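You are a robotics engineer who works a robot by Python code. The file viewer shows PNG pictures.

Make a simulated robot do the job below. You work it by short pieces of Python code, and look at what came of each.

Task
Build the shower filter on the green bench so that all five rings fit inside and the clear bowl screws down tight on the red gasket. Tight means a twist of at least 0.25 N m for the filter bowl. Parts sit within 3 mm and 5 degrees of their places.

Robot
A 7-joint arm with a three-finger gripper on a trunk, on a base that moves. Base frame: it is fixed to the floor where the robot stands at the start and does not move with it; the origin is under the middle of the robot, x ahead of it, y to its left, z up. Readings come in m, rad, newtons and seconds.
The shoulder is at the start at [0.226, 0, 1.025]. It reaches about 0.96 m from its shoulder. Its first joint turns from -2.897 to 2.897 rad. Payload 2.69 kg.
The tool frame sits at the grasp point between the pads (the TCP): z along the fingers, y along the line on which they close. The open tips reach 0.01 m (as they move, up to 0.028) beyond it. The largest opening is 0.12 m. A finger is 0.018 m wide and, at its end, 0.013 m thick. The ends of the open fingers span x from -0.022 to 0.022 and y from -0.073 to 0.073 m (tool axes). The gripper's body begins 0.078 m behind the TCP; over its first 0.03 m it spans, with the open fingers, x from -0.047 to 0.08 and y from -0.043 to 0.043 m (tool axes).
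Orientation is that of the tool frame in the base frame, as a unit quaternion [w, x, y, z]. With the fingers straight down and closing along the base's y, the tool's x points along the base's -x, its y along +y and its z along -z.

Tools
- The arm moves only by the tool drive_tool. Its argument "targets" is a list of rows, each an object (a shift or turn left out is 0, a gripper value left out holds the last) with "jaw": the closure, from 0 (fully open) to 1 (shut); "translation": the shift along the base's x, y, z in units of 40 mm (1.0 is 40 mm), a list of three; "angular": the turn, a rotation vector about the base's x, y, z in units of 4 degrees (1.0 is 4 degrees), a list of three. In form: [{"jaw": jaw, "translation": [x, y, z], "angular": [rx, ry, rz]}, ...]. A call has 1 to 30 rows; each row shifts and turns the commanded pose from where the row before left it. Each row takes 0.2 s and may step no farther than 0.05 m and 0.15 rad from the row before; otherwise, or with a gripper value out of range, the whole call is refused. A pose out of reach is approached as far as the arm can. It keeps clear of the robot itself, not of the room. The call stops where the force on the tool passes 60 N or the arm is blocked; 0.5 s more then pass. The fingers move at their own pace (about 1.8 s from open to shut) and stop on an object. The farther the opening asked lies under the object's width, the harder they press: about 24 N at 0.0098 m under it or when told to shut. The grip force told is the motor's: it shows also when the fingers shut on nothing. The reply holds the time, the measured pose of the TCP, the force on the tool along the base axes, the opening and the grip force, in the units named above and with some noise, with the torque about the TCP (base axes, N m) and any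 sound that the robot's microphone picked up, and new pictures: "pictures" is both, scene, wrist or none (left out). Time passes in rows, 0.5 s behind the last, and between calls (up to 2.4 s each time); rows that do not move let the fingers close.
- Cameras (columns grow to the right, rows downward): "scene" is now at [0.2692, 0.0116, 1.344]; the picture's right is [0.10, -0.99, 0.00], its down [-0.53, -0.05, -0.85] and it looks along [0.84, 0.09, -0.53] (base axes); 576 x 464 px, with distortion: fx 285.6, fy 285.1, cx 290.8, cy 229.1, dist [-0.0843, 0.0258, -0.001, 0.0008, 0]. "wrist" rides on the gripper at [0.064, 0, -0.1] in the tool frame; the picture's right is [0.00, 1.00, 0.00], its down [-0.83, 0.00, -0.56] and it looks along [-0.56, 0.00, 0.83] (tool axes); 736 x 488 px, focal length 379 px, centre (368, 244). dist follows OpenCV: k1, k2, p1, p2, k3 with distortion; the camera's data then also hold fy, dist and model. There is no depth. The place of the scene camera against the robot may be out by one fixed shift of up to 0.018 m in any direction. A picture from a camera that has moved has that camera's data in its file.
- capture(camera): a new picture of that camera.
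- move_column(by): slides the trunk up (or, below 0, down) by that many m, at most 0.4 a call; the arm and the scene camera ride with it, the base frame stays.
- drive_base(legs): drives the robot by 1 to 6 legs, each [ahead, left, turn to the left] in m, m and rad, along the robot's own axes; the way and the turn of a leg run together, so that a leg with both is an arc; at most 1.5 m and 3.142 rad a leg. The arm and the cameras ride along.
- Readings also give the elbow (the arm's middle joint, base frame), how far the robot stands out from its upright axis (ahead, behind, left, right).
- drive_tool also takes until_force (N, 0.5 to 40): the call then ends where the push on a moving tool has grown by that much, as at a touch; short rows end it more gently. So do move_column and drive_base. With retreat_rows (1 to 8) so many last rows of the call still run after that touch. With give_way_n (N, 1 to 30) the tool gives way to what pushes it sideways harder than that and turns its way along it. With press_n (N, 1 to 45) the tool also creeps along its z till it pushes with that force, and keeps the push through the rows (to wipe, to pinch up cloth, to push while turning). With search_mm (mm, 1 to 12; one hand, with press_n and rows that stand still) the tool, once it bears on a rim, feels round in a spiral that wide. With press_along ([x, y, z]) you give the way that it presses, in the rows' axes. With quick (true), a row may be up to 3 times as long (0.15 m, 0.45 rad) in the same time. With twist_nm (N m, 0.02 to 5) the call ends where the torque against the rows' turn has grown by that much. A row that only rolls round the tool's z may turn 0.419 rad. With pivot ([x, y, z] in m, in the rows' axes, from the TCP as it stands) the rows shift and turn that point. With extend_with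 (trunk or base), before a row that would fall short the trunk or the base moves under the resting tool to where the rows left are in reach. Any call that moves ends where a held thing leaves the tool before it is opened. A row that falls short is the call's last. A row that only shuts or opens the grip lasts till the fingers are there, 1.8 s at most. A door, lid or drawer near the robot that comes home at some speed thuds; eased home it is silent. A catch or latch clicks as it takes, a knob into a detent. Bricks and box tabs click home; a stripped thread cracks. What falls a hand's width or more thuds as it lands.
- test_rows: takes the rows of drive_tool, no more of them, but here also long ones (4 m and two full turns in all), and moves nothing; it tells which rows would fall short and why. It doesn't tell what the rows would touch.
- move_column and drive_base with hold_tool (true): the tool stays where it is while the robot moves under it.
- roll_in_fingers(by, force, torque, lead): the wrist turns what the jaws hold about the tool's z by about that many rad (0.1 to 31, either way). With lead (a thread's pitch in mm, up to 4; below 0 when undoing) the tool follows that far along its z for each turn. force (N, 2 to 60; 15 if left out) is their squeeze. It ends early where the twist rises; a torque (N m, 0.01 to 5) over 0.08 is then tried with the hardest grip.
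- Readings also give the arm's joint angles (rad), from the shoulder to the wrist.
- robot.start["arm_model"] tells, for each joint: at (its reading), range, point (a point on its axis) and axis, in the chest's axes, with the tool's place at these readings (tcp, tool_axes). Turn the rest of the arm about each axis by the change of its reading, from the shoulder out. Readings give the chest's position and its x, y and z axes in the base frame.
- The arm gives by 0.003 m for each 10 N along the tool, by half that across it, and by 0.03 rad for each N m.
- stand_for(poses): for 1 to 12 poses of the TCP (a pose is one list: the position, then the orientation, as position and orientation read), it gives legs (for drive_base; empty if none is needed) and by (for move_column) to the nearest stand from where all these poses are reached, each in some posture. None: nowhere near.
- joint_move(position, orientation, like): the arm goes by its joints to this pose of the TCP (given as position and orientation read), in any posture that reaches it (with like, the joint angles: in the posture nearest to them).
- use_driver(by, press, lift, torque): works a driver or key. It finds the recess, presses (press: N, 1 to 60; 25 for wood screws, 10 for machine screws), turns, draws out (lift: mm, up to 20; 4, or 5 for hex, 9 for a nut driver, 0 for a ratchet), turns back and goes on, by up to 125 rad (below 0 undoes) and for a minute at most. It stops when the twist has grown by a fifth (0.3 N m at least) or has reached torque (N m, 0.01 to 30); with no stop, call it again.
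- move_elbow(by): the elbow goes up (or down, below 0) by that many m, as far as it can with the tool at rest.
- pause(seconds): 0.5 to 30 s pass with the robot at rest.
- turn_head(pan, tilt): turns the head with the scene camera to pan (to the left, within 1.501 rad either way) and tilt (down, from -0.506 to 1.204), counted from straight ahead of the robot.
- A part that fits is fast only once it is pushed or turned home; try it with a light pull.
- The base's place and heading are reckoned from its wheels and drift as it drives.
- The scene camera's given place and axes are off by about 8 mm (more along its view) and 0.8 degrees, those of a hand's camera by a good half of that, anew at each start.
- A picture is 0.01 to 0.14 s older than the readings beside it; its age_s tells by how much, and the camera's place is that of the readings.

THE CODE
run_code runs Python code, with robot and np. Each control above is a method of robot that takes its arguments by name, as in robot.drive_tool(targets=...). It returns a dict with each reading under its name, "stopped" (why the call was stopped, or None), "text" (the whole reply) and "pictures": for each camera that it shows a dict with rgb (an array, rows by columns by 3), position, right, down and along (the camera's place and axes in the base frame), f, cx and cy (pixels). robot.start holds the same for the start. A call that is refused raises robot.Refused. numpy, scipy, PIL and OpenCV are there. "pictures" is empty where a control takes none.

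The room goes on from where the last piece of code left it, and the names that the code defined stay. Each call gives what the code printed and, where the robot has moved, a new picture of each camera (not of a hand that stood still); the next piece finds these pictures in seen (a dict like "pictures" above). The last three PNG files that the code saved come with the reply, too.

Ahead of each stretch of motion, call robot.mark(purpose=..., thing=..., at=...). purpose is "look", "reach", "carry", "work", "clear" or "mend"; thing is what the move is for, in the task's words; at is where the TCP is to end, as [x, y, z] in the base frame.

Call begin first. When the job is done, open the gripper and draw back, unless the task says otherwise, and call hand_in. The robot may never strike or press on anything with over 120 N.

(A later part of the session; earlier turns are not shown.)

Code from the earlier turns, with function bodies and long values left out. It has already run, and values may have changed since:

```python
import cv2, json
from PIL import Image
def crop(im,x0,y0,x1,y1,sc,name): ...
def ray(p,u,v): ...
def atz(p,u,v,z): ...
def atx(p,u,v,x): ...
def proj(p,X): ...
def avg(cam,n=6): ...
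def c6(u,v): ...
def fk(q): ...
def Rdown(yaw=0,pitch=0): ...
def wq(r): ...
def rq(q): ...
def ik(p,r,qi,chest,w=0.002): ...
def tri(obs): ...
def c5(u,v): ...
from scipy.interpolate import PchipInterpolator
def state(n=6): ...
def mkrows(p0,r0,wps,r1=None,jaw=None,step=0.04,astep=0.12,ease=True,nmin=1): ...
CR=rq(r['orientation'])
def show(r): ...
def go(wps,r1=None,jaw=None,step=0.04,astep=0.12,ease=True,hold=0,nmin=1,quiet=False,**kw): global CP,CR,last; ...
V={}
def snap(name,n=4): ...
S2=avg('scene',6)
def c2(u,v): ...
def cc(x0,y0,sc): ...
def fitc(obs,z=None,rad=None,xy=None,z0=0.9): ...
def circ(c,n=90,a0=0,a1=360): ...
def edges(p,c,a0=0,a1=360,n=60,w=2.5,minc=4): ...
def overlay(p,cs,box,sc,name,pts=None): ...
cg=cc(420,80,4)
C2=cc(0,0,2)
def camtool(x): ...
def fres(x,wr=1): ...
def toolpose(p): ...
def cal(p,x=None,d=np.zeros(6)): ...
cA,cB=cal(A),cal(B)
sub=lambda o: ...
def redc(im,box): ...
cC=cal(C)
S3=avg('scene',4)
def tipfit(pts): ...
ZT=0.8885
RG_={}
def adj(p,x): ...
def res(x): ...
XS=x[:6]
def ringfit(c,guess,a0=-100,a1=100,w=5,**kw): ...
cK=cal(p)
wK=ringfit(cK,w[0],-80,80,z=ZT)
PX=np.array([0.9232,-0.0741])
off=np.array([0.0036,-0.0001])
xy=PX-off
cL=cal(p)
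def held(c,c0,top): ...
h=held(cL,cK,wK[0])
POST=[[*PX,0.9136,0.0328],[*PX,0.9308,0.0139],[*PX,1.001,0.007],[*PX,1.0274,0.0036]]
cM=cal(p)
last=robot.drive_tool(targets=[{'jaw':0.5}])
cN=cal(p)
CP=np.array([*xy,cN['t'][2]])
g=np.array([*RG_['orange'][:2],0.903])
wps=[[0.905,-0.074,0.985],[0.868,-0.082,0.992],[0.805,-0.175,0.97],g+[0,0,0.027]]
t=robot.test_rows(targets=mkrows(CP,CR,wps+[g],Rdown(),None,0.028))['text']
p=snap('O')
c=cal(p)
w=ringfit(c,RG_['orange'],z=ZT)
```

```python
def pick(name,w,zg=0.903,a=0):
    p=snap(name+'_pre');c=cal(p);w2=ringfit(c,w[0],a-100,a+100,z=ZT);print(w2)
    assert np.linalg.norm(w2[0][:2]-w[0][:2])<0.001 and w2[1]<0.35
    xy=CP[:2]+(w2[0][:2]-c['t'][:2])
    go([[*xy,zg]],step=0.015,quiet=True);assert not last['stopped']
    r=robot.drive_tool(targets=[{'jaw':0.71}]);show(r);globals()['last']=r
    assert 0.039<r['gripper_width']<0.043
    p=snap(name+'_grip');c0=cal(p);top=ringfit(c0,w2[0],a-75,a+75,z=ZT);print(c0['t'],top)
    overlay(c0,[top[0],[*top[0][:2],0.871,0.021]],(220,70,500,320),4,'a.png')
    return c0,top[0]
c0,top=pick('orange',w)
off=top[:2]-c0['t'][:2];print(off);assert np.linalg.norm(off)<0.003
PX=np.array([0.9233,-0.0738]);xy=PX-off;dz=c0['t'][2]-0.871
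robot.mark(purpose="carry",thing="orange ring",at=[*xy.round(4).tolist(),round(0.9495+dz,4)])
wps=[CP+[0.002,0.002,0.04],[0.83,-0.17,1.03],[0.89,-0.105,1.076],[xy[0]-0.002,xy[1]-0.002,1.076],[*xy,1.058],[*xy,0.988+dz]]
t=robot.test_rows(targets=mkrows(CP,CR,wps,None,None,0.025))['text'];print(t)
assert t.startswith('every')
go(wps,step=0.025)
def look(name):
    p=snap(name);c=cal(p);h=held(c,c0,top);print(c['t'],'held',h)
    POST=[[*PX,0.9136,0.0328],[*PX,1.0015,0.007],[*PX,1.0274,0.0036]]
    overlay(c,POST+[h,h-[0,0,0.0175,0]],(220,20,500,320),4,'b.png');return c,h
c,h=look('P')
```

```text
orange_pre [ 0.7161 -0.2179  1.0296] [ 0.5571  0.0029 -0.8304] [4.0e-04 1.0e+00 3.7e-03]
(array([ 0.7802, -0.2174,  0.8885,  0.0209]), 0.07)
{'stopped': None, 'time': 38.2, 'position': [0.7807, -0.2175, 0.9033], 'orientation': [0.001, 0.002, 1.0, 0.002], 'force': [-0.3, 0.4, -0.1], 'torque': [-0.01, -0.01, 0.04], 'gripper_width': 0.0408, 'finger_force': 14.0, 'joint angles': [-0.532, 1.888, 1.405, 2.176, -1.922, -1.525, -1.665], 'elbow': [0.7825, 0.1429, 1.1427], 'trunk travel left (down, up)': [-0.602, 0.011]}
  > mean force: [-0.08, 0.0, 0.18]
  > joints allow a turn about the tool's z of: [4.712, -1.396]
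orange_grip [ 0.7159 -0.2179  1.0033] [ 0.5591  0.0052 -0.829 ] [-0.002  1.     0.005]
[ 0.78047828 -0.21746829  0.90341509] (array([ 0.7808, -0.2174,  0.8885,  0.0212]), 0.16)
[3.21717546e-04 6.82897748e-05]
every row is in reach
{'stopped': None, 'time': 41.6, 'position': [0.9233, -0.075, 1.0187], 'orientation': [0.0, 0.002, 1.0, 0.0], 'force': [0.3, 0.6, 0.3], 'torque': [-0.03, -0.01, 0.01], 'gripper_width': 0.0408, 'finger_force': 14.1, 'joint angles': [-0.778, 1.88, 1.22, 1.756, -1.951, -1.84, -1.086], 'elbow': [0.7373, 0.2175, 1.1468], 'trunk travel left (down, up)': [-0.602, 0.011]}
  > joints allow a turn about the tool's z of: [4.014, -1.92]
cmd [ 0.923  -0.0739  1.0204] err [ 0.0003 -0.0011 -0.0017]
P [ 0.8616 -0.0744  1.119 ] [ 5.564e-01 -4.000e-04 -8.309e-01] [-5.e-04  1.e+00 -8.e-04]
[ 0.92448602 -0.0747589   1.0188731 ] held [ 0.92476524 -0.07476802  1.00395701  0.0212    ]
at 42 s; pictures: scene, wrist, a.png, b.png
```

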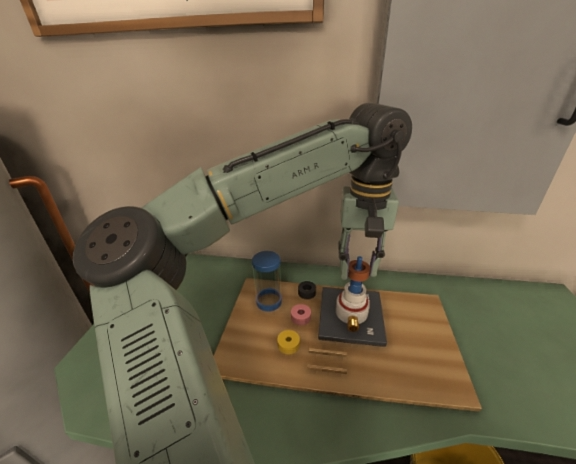

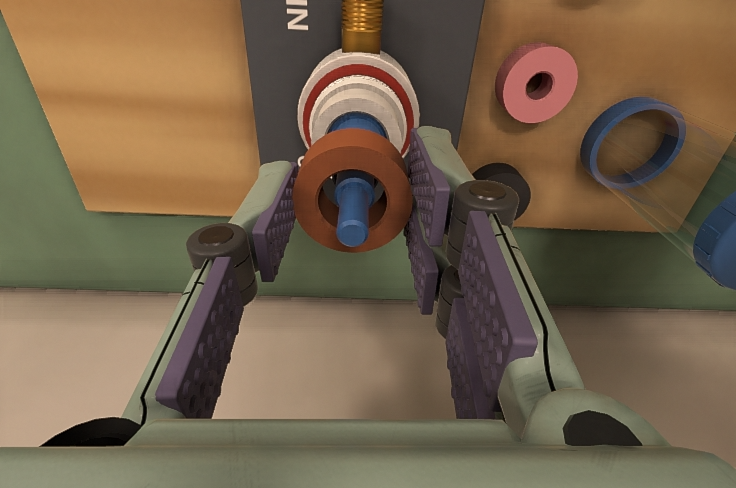

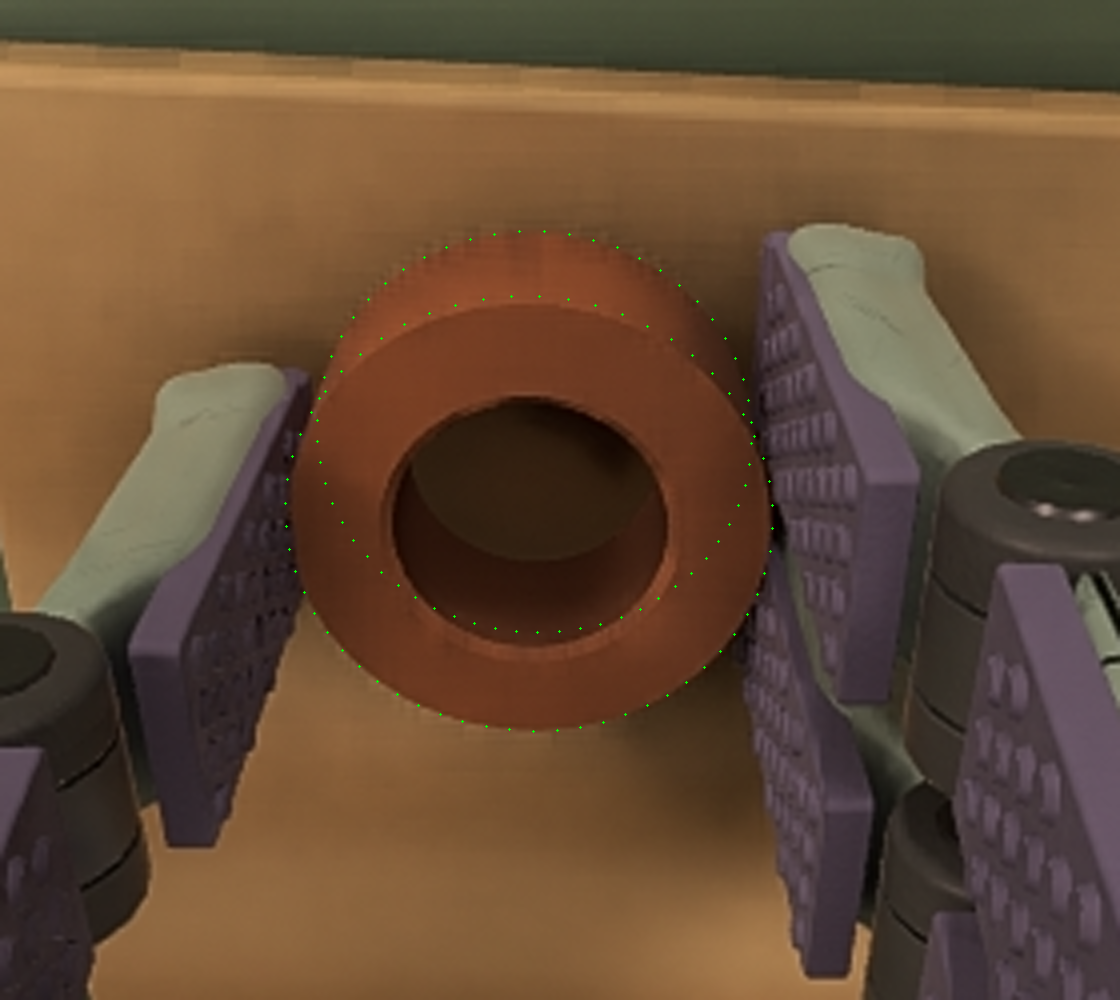

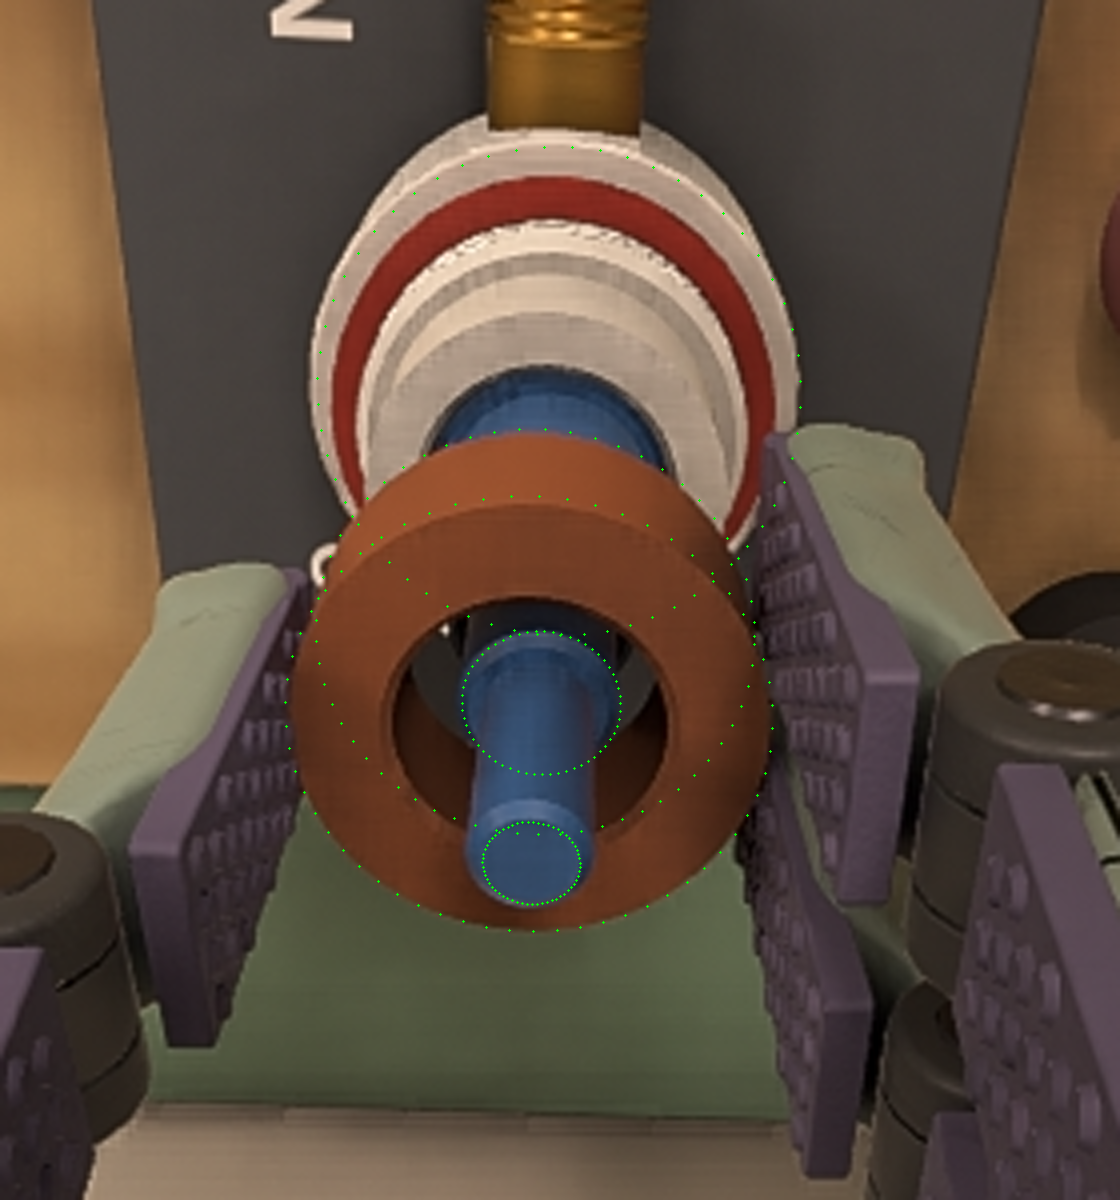

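```python
xy=CP[:2]+[-0.0012,0.0007]
go([[*xy,CP[2]-0.008],[*xy,0.9495+dz-0.003]],step=0.004,until_force=4,ease=False)
c,h=look('Q')
```

```text
{'stopped': "stopped in row 11: the force on the tool changed by as much as was asked; the commanded pose now lies on the row's line, as far along as the tool got", 'time': 44.6, 'position': [0.9234, -0.0726, 0.9826], 'orientation': [0.001, 0.001, 1.0, 0.0], 'force': [0.6, -0.2, 0.2], 'torque': [0.04, -0.02, 0.03], 'gripper_width': 0.0408, 'finger_force': 14.0, 'joint angles': [-0.796, 1.822, 1.257, 1.822, -1.899, -1.799, -1.108], 'elbow': [0.738, 0.227, 1.1251], 'trunk travel left (down, up)': [-0.602, 0.011]}
  > joints allow a turn about the tool's z of: [4.014, -1.92]
  > stopped in row 11: the force on the tool changed by as much as was asked; the commanded pose now lies on the row's line, as far along as the tool got
cmd [ 0.9234 -0.0726  0.9826] err [0. 0. 0.]
Q [ 0.8583 -0.0732  1.0834] [ 0.5568  0.002  -0.8306] [-2.8e-03  1.0e+00  5.0e-04]
[ 0.92293595 -0.07284434  0.98305514] held [ 0.92323009 -0.07284003  0.96813933  0.0212    ]
at 45 s; pictures: scene, wrist, b.png
```

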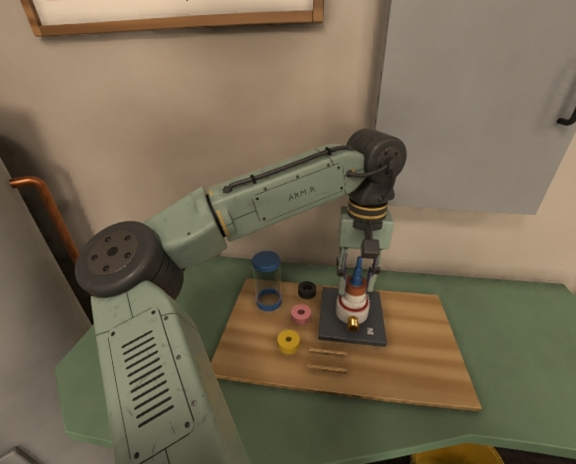

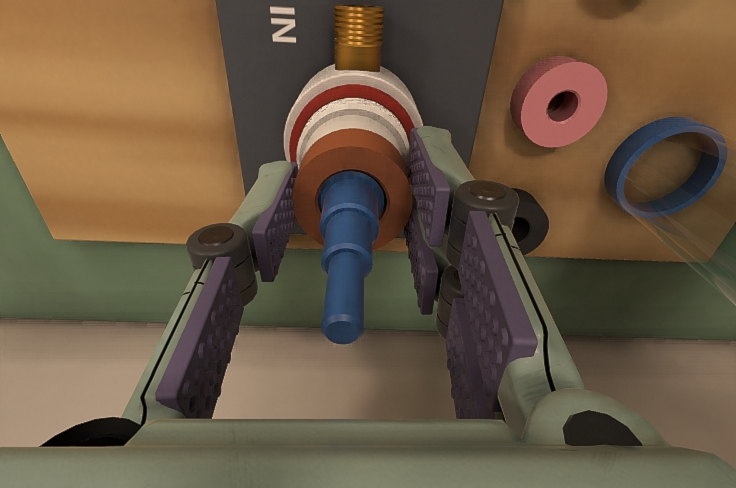

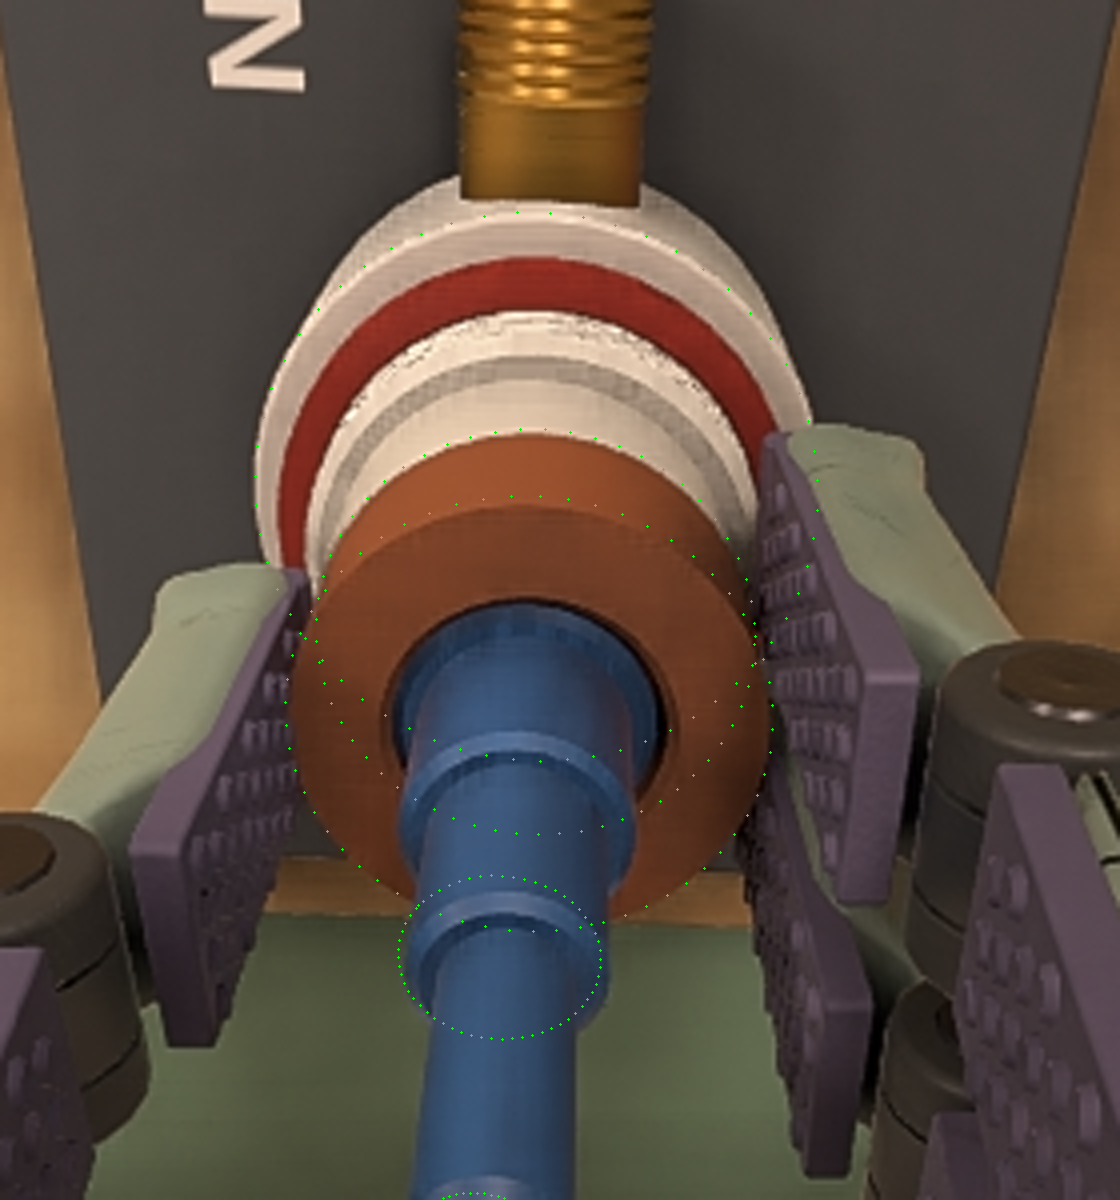

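```python
def boxov(S,t,Rt,box,sc,name,boxes):
    x0,y0,x1,y1=box;im=cv2.resize(S['rgb'][y0:y1,x0:x1],None,fx=sc,fy=sc,interpolation=cv2.INTER_CUBIC);sa=adj(S,XS)
    import itertools
    for b in boxes:
        cs=np.array(list(itertools.product(*b)));U=(proj(sa,t+Rt.apply(cs))-[x0,y0]+.5)*sc-.5
        for i in range(8):
            for j in range(i):
                if (cs[i]!=cs[j]).sum()==1: cv2.line(im,tuple(U[i].round().astype(int).tolist()),tuple(U[j].round().astype(int).tolist()),(255,0,0),1)
    Image.fromarray(im).save(name)
bx=[[(-.03,.03),(-.043,.043),(-.085,-.135)]]
boxov(S2,cA['t'],cA['Rt'],(350,190,490,335),8,'a.png',bx)
boxov(S3,cC['t'],cC['Rt'],(200,230,300,340),10,'b.png',bx)
bbp=cg([(66,680),(90,610),(160,556),(240,541),(320,565),(370,620)])
ct=[(cB,cg([(76,730),(110,650),(180,595),(250,584),(330,605),(385,670),(360,765),(290,818),(200,834),(120,805)])),(cC,C2([(533,640),(560,592),(640,568),(715,592),(748,645),(715,700),(640,720),(560,692)]))]
print('collar',fitc(ct))
capB=(cB,cg([(212,1240),(240,1170),(330,1110),(450,1080),(560,1085),(250,1305),(330,1345),(420,1352)]))
b=fitc(ct)[0];print('cap',fitc([capB],xy=b[:2],z0=.99))
print('plate',atz(cB,*c2(642,606),0.881),atz(cB,*c2(632,268),0.881))
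print('black',ringfit(cB,RG_['black'],-110,110,z=ZT,w=2.5))
```

```text
collar (array([0.9487, 0.1058, 0.8819, 0.0284]), 0.88)
cap (array([0.9487, 0.1058, 0.9889, 0.0276]), 0.51)
plate [ 0.99320197 -0.01252056  0.881     ] [ 0.85634128 -0.00675261  0.881     ]
black (array([0.9819, 0.0227, 0.8885, 0.0208]), 0.17)
at 45 s; pictures: a.png, b.png
```

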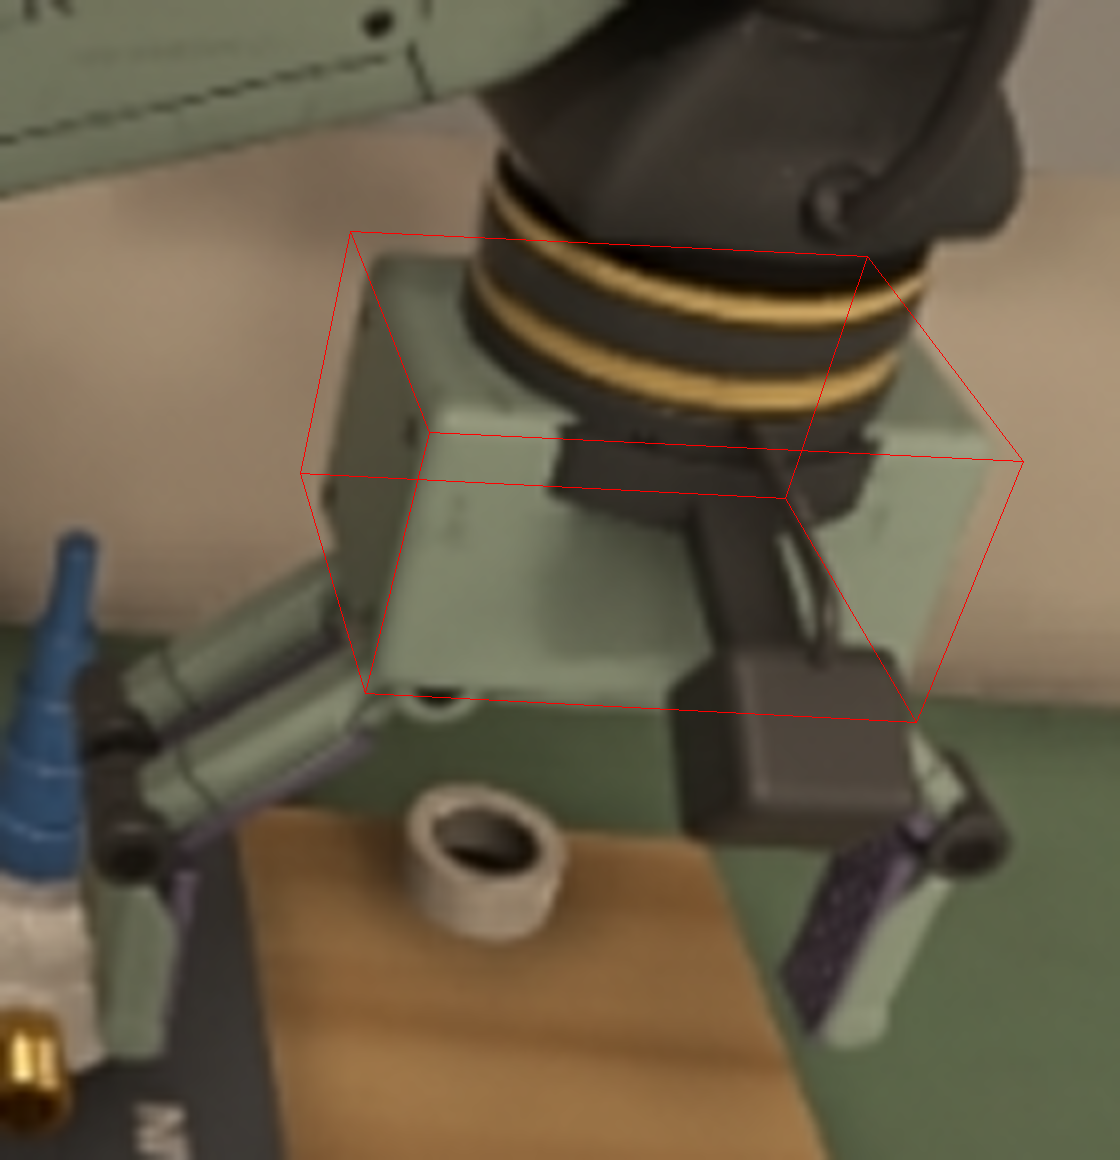

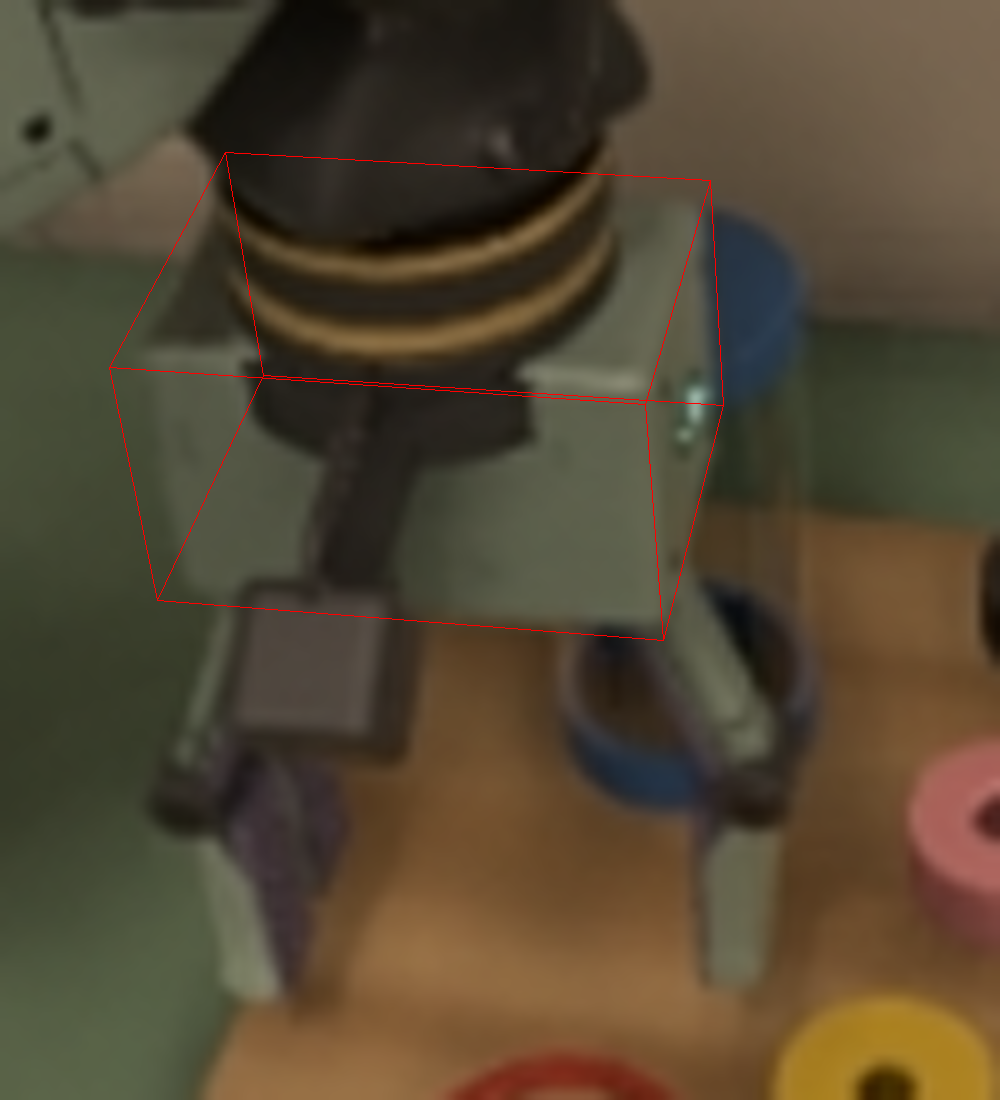

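```python
def mkrows(p0,r0,wps,r1=None,jaw=None,step=0.04,astep=0.12,ease=True,nmin=1):
    P=np.array([p0]+list(wps),float);d=np.r_[0,np.cumsum(np.linalg.norm(np.diff(P,axis=0),axis=1)+1e-9)]
    f=PchipInterpolator(d,P);r1=r0 if r1 is None else r1
    rv=(r1*r0.inv()).as_rotvec();a,b=RSPAN
    n=max(nmin,int(np.ceil(d[-1]/step)),int(np.ceil(np.linalg.norm(rv)/astep/(b-a))))
    w=np.ones(n)
    if ease and n>=2: w=np.r_[.5,np.ones(n-1),.5]
    t=np.r_[0,np.cumsum(w)]/w.sum();Q=f(t*d[-1]);rows=[];tr=np.clip((t-a)/(b-a),0,1)
    for i in range(len(w)):
        row={'translation':((Q[i+1]-Q[i])/0.04).tolist(),'angular':(np.degrees(rv)*(tr[i+1]-tr[i])/4).tolist()}
        if jaw is not None: row['jaw']=float(jaw)
        rows.append(row)
    return rows
robot.mark(purpose="clear",thing="orange ring",at=[0.925,-0.071,1.045])
last=robot.drive_tool(targets=[{'jaw':0.565}])
p=snap('R');c=cal(p);overlay(c,[[*PX,0.967,0.021]],(220,20,500,320),4,'a.png')
CP=np.array([*xy,c['t'][2]])
RG_['black'][:2]=[0.9825,0.023];g=np.array([*RG_['black'][:2],0.903]);RB=Rdown(48);RSPAN=(0,0.55)
robot.mark(purpose="reach",thing="black ring",at=g.round(4).tolist())
wps=[[0.923,-0.073,1.025],[0.932,-0.058,1.058],[0.968,0.0,1.055],[g[0],g[1],1.01],g+[0,0,0.03]]
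t=robot.test_rows(targets=mkrows(CP,CR,wps+[g],RB,None,0.022))['text'];print(t)
assert t.startswith('every')
go(wps,RB,step=0.022);RSPAN=(0,1)
p=snap('S');c=cal(p);print(c['t'])
w=ringfit(c,RG_['black'],48-100,48+100,z=ZT);print(w)
overlay(c,[w[0]],(170,50,600,350),3,'b.png')
```

```text
R [ 0.8583 -0.0731  1.0834] [ 0.5568  0.0022 -0.8306] [-2.9e-03  1.0e+00  7.0e-04]
every row is in reach
{'stopped': None, 'time': 48.3, 'position': [0.9831, 0.0223, 0.9322], 'orientation': [0.001, -0.406, 0.914, -0.001], 'force': [-0.1, 0.3, -0.1], 'torque': [-0.02, 0.0, 0.04], 'gripper_width': 0.0526, 'finger_force': 0.0, 'joint angles': [-0.916, 1.805, 1.414, 1.682, -1.822, -1.695, -1.641], 'elbow': [0.714, 0.2578, 1.1151], 'trunk travel left (down, up)': [-0.602, 0.011]}
  > joints allow a turn about the tool's z of: [4.538, -1.396]
cmd [0.9825 0.023  0.933 ] err [ 0.0006 -0.0007 -0.0008]
S [ 0.9419 -0.025   1.0319] [ 0.3717  0.4137 -0.8311] [-0.7452  0.6669 -0.0012]
[0.98397077 0.0224368  0.93207807]
(array([0.9861, 0.0224, 0.8885, 0.0211]), 0.51)
at 48 s; pictures: scene, wrist, a.png, b.png
```

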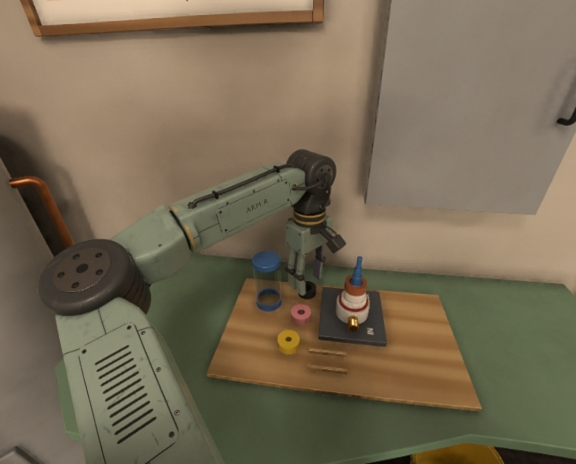

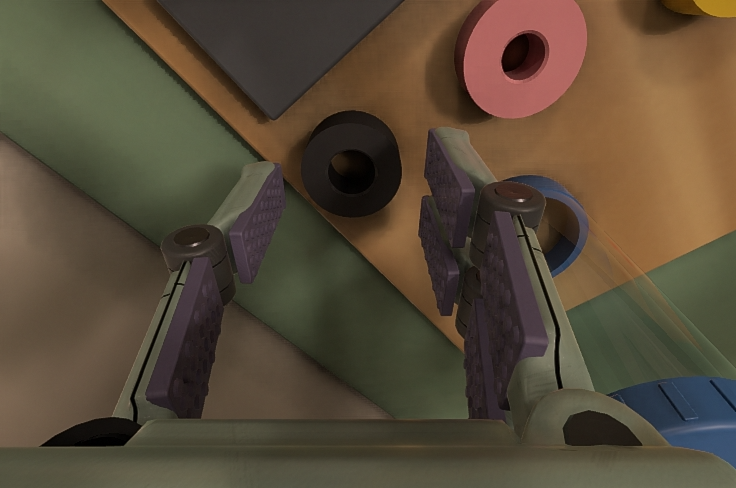

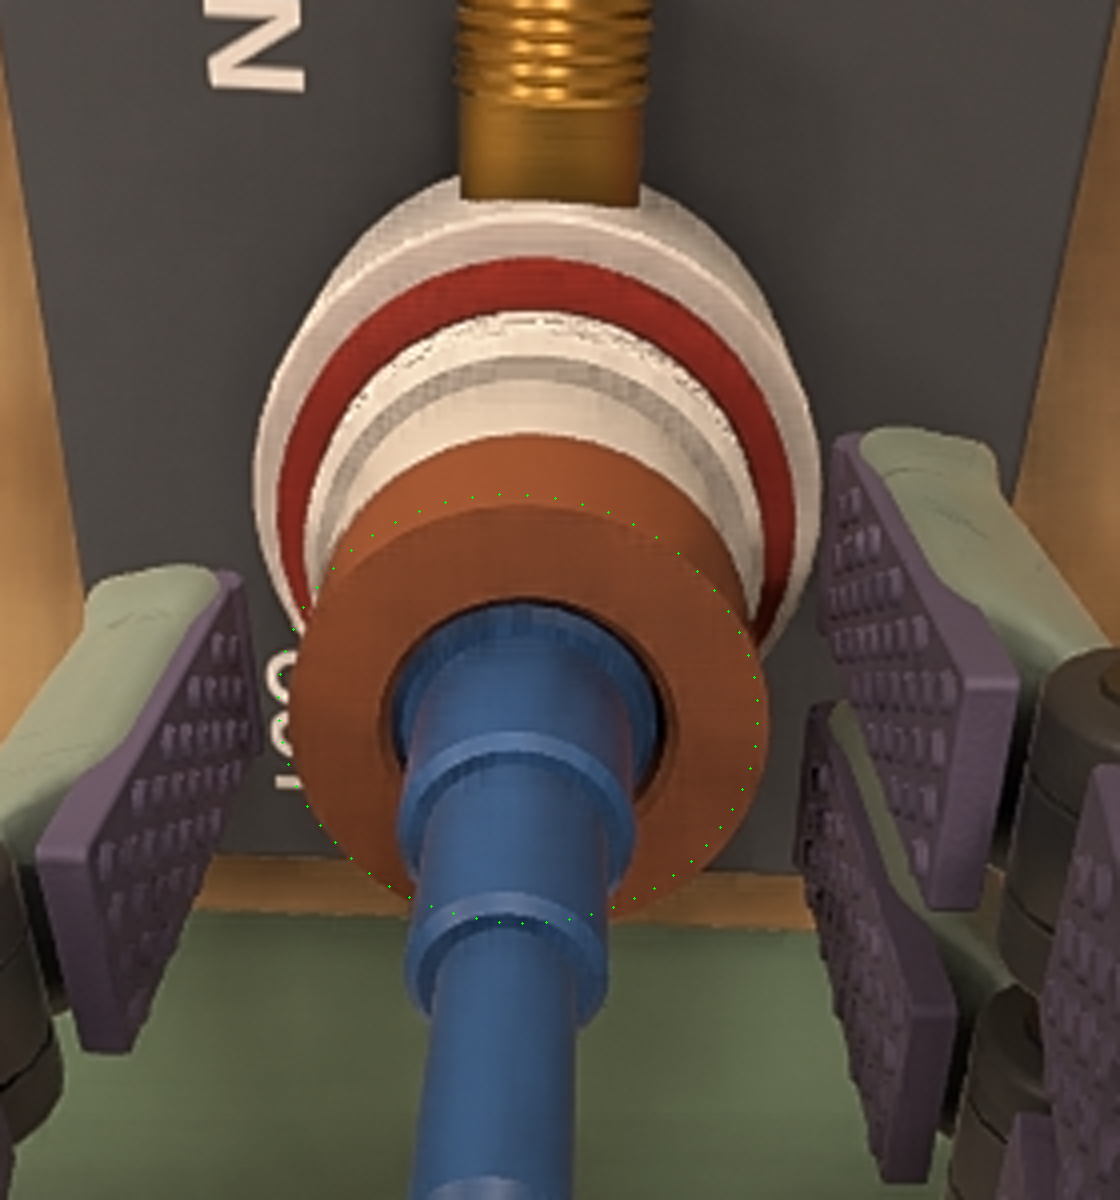

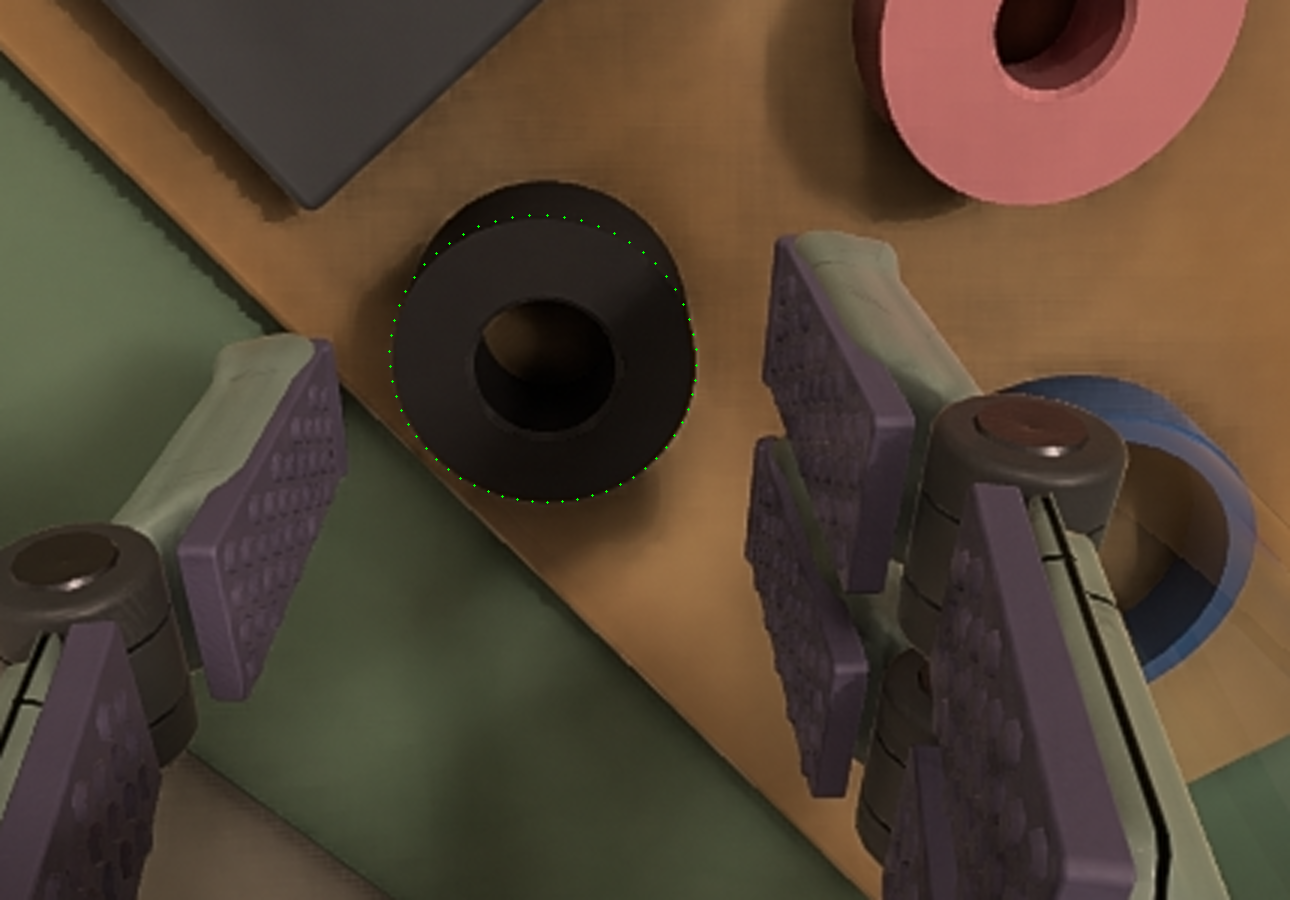

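```python
def gam(c):
    c=dict(c);c['rgb']=np.clip(110*np.log1p(c['rgb'].astype(float)/20),0,255).astype(np.uint8);return c
p=snap('black_pre');c=gam(cal(p));w2=ringfit(c,w[0],48-90,48+90,z=ZT,rad=0.021,w=3);print(w2)
assert np.linalg.norm(w2[0][:2]-w[0][:2])<0.001
xy=CP[:2]+(w2[0][:2]-c['t'][:2])
go([[*xy,0.92],[*xy,0.904]],step=0.012,quiet=True);assert not last['stopped']
last=robot.drive_tool(targets=[{'jaw':0.71}]);show(last)
p=snap('black_grip');c0=gam(cal(p));top,e=ringfit(c0,w2[0],48-65,48+65,z=ZT,rad=0.021);print(c0['t'],top,e)
print('bottom',ringfit(c0,top-[0,0,.0175,0],48+125,48+235,z=0.871,rad=0.021,w=3))
overlay(c0,[top,[*top[:2],0.871,0.021],[*top[:3],0.011]],(220,70,500,320),4,'a.png')
```

```text
black_pre [ 0.9419 -0.025   1.0319] [ 0.3717  0.4137 -0.8311] [-0.7452  0.6669 -0.0012]
(array([0.986 , 0.0225, 0.8885, 0.021 ]), 0.09)
{'stopped': None, 'time': 50.2, 'position': [0.9843, 0.0219, 0.9045], 'orientation': [0.0, -0.406, 0.914, -0.001], 'force': [-0.4, 0.2, -0.6], 'torque': [-0.03, -0.01, 0.03], 'gripper_width': 0.0411, 'finger_force': 15.2, 'joint angles': [-0.918, 1.777, 1.459, 1.702, -1.791, -1.651, -1.646], 'elbow': [0.7149, 0.2566, 1.1015], 'trunk travel left (down, up)': [-0.602, 0.011]}
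  > mean force: [-0.49, -0.44, -0.04]
  > joints allow a turn about the tool's z of: [4.538, -1.396]
black_grip [ 0.9422 -0.0247  1.0047] [ 0.3709  0.4122 -0.8322] [-0.7447  0.6675 -0.0013]
[0.98465944 0.02231209 0.90456629] [0.9853 0.0229 0.8885 0.021 ] 0.1
bottom (array([0.9853, 0.023 , 0.871 , 0.021 ]), 0.06)
at 50 s; pictures: scene, wrist, a.png
```

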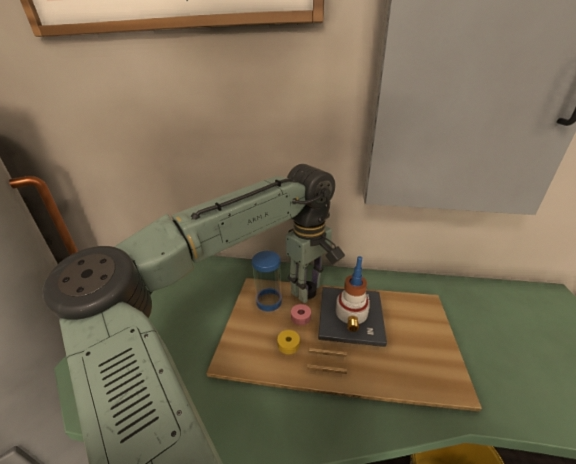

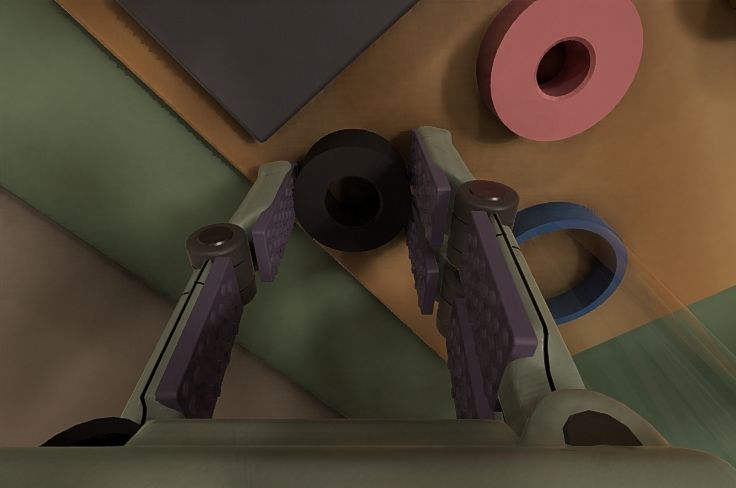

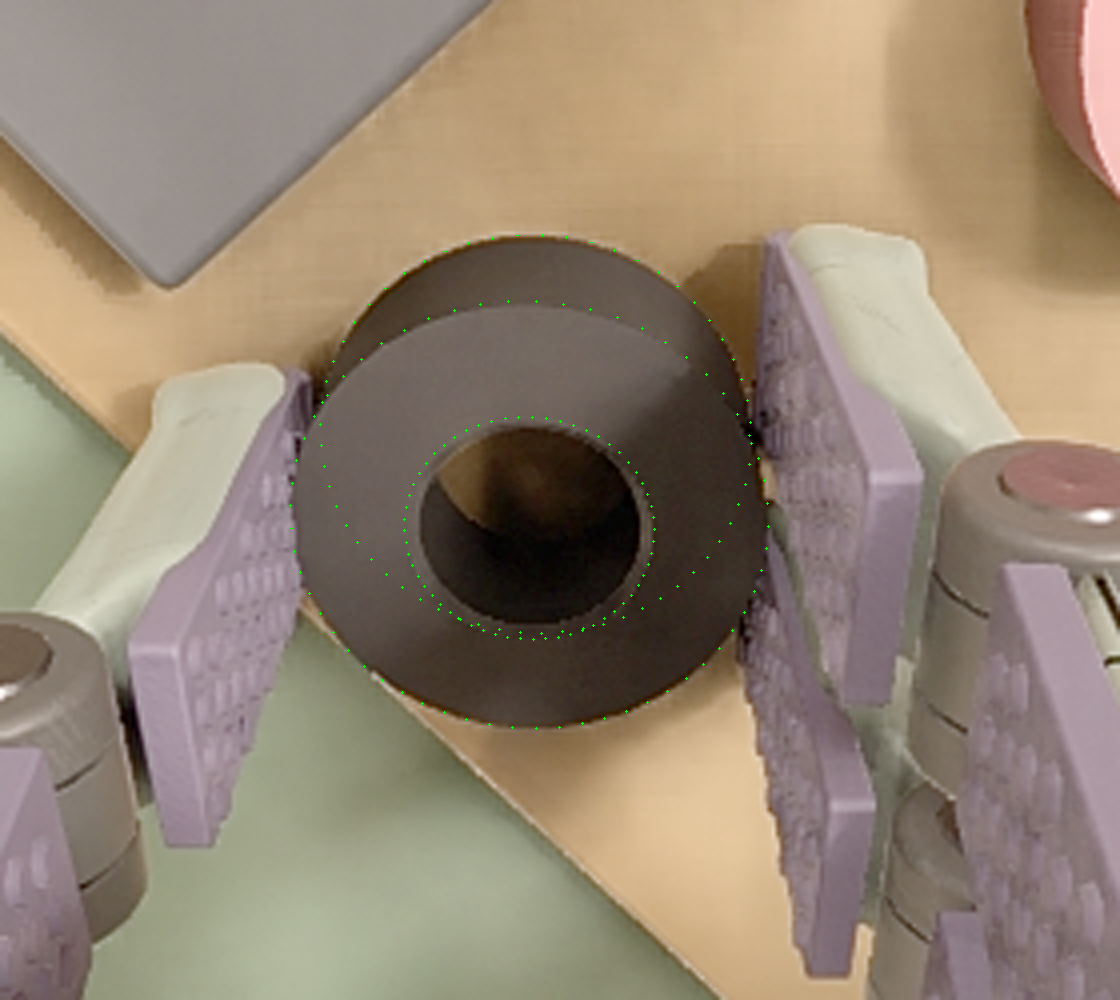

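```python
off=top[:2]-c0['t'][:2];print(off);xy=PX-off-[0.0003,0];dz=c0['t'][2]-0.871
robot.mark(purpose="carry",thing="black ring",at=[*xy.round(4).tolist(),round(0.967+dz,4)])
wps=[CP+[0,0,0.05],[0.978,0.008,1.025],[0.948,-0.04,1.074],[xy[0]+0.001,xy[1]+0.002,1.078],[*xy,1.064],[*xy,1.007+dz]]
t=robot.test_rows(targets=mkrows(CP,CR,wps,None,None,0.022))['text'];print(t)
assert t.startswith('every')
go(wps,step=0.022)
def look(name):
    p=snap(name);c=gam(cal(p));h=held(c,c0,top);print(c['t'],'held',h)
    a=np.degrees(np.arctan2(*c['Rt'].apply([-1,0,0])[1::-1]))
    shd=ringfit(c,[*PX,0.9130,0.033],a+100,a+140,z=0.913,rad=0.033,w=3)
    ob=edges(c,[*PX,0.9130,0.033],a+95,a+135,n=20,w=3)+edges(c,[*PX,0.9130,0.033],a+225,a+265,n=20,w=3)
    print('shoulder',fitc([(c,ob)],z=0.913,rad=0.033))
    POST=[[*PX,0.9136,0.0328],[*PX,1.0274,0.0036]]
    overlay(c,POST+[h,h-[0,0,0.0175,0]],(250,20,460,280),5,'b.png');return c,h
c,h=look('T')
```

```text
[0.00064056 0.00058791]
every row is in reach
{'stopped': None, 'time': 53.5, 'position': [0.9215, -0.0745, 1.0397], 'orientation': [0.0, -0.406, 0.914, -0.001], 'force': [0.1, 0.5, -0.1], 'torque': [-0.01, -0.02, 0.01], 'gripper_width': 0.0411, 'finger_force': 14.5, 'joint angles': [-0.808, 1.997, 1.264, 1.724, -2.051, -1.778, -1.876], 'elbow': [0.7161, 0.211, 1.1843], 'trunk travel left (down, up)': [-0.602, 0.011]}
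  > joints allow a turn about the tool's z of: [4.887, -1.222]
cmd [ 0.9224 -0.0744  1.0406] err [-0.0009 -0.0001 -0.0009]
T [ 0.8808 -0.1223  1.1402] [ 0.3723  0.4118 -0.8318] [-0.7449  0.6671 -0.0031]
[ 0.92261365 -0.07470505  1.03993139] held [ 0.92327332 -0.07412416  1.02386562  0.021     ]
shoulder (array([ 0.9221, -0.0751,  0.913 ,  0.033 ]), 0.12)
at 53 s; pictures: scene, wrist, b.png
```

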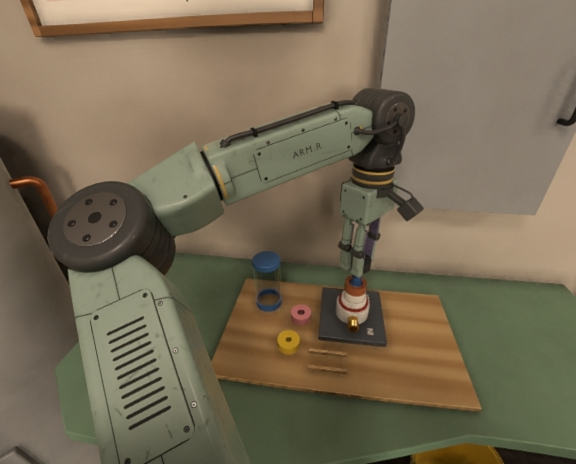

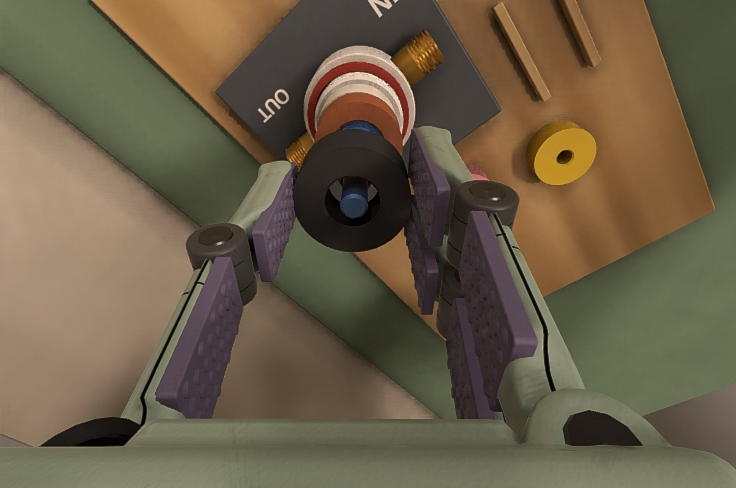

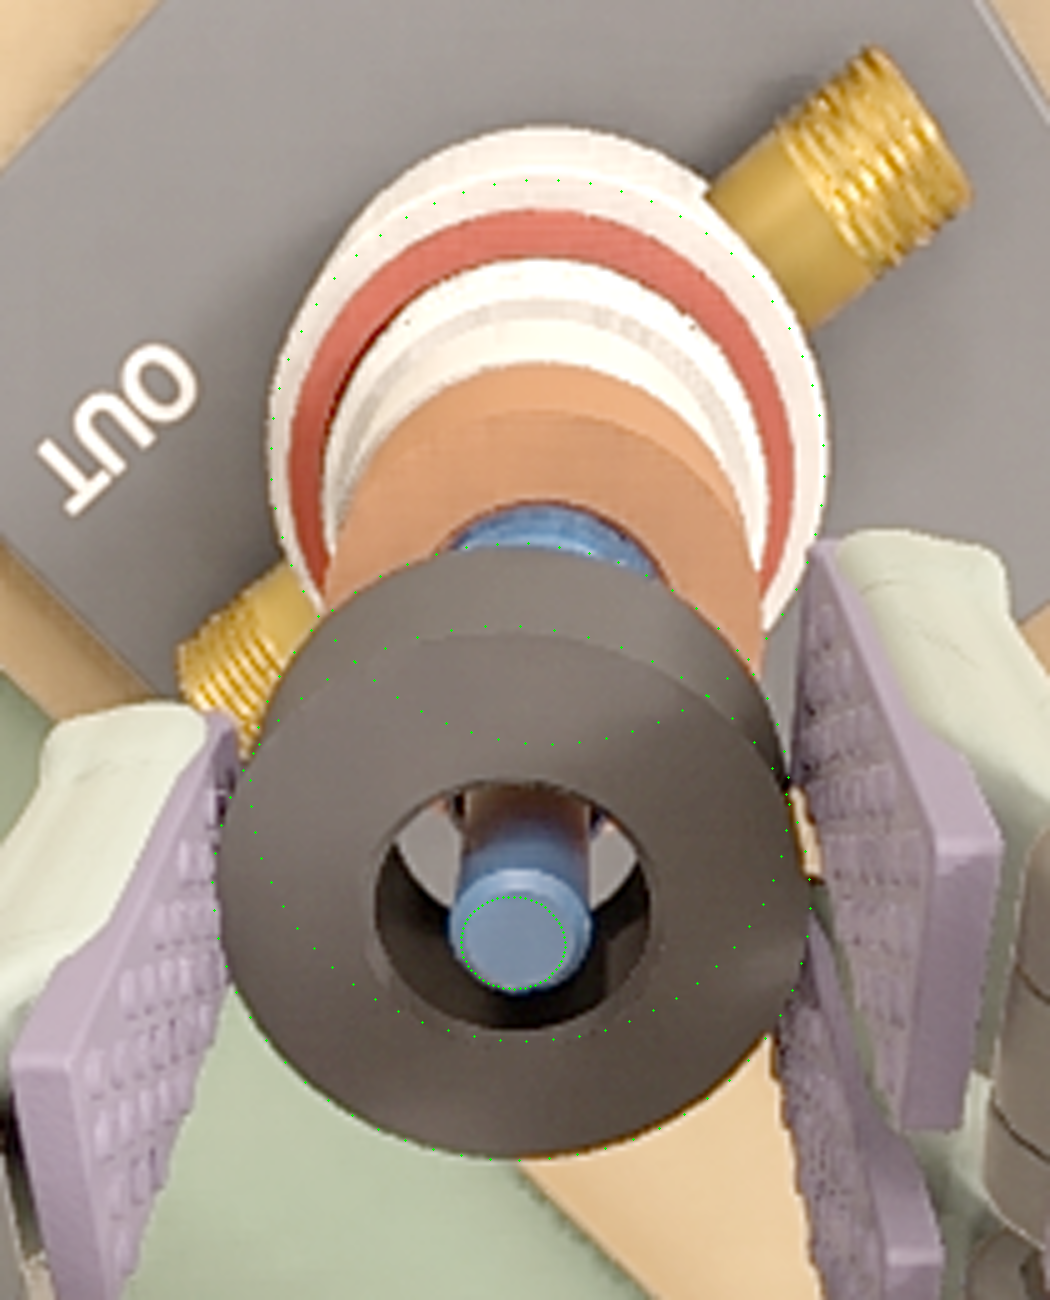

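```python
xy=CP[:2]+[-0.0003,0.0002]
go([[*xy,CP[2]-0.008],[*xy,0.967+dz-0.003]],step=0.004,until_force=4,ease=False)
c,h=look('U')
print('pink',ringfit(cal(V['black_grip']),RG_['pink'],0,110,z=ZT,rad=0.021),ringfit(cal(V['R']),RG_['pink'],-30,150,z=ZT,rad=0.021))
```

```text
{'stopped': "stopped in row 11: the force on the tool changed by as much as was asked; the commanded pose now lies on the row's line, as far along as the tool got", 'time': 56.4, 'position': [0.9228, -0.0738, 1.0027], 'orientation': [0.001, -0.406, 0.914, -0.001], 'force': [-0.1, -0.3, -0.1], 'torque': [0.01, -0.02, -0.01], 'gripper_width': 0.0411, 'finger_force': 14.6, 'joint angles': [-0.819, 1.941, 1.302, 1.792, -1.997, -1.731, -1.901], 'elbow': [0.7218, 0.2191, 1.1642], 'trunk travel left (down, up)': [-0.603, 0.01]}
  > joints allow a turn about the tool's z of: [4.887, -1.222]
  > stopped in row 11: the force on the tool changed by as much as was asked; the commanded pose now lies on the row's line, as far along as the tool got
cmd [ 0.9228 -0.0738  1.0027] err [0. 0. 0.]
U [ 0.8801 -0.1223  1.1029] [ 0.3713  0.4123 -0.8319] [-0.7442  0.668  -0.0012]
[ 0.9229054  -0.07432224  1.00279341] held [ 0.92355741 -0.07372636  0.98672788  0.021     ]
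shoulder (array([ 0.9229, -0.0746,  0.913 ,  0.033 ]), 0.19)
pink (array([0.91  , 0.0317, 0.8885, 0.021 ]), 0.06) (array([0.9098, 0.0313, 0.8885, 0.021 ]), 0.08)
at 56 s; pictures: scene, wrist, b.png
```

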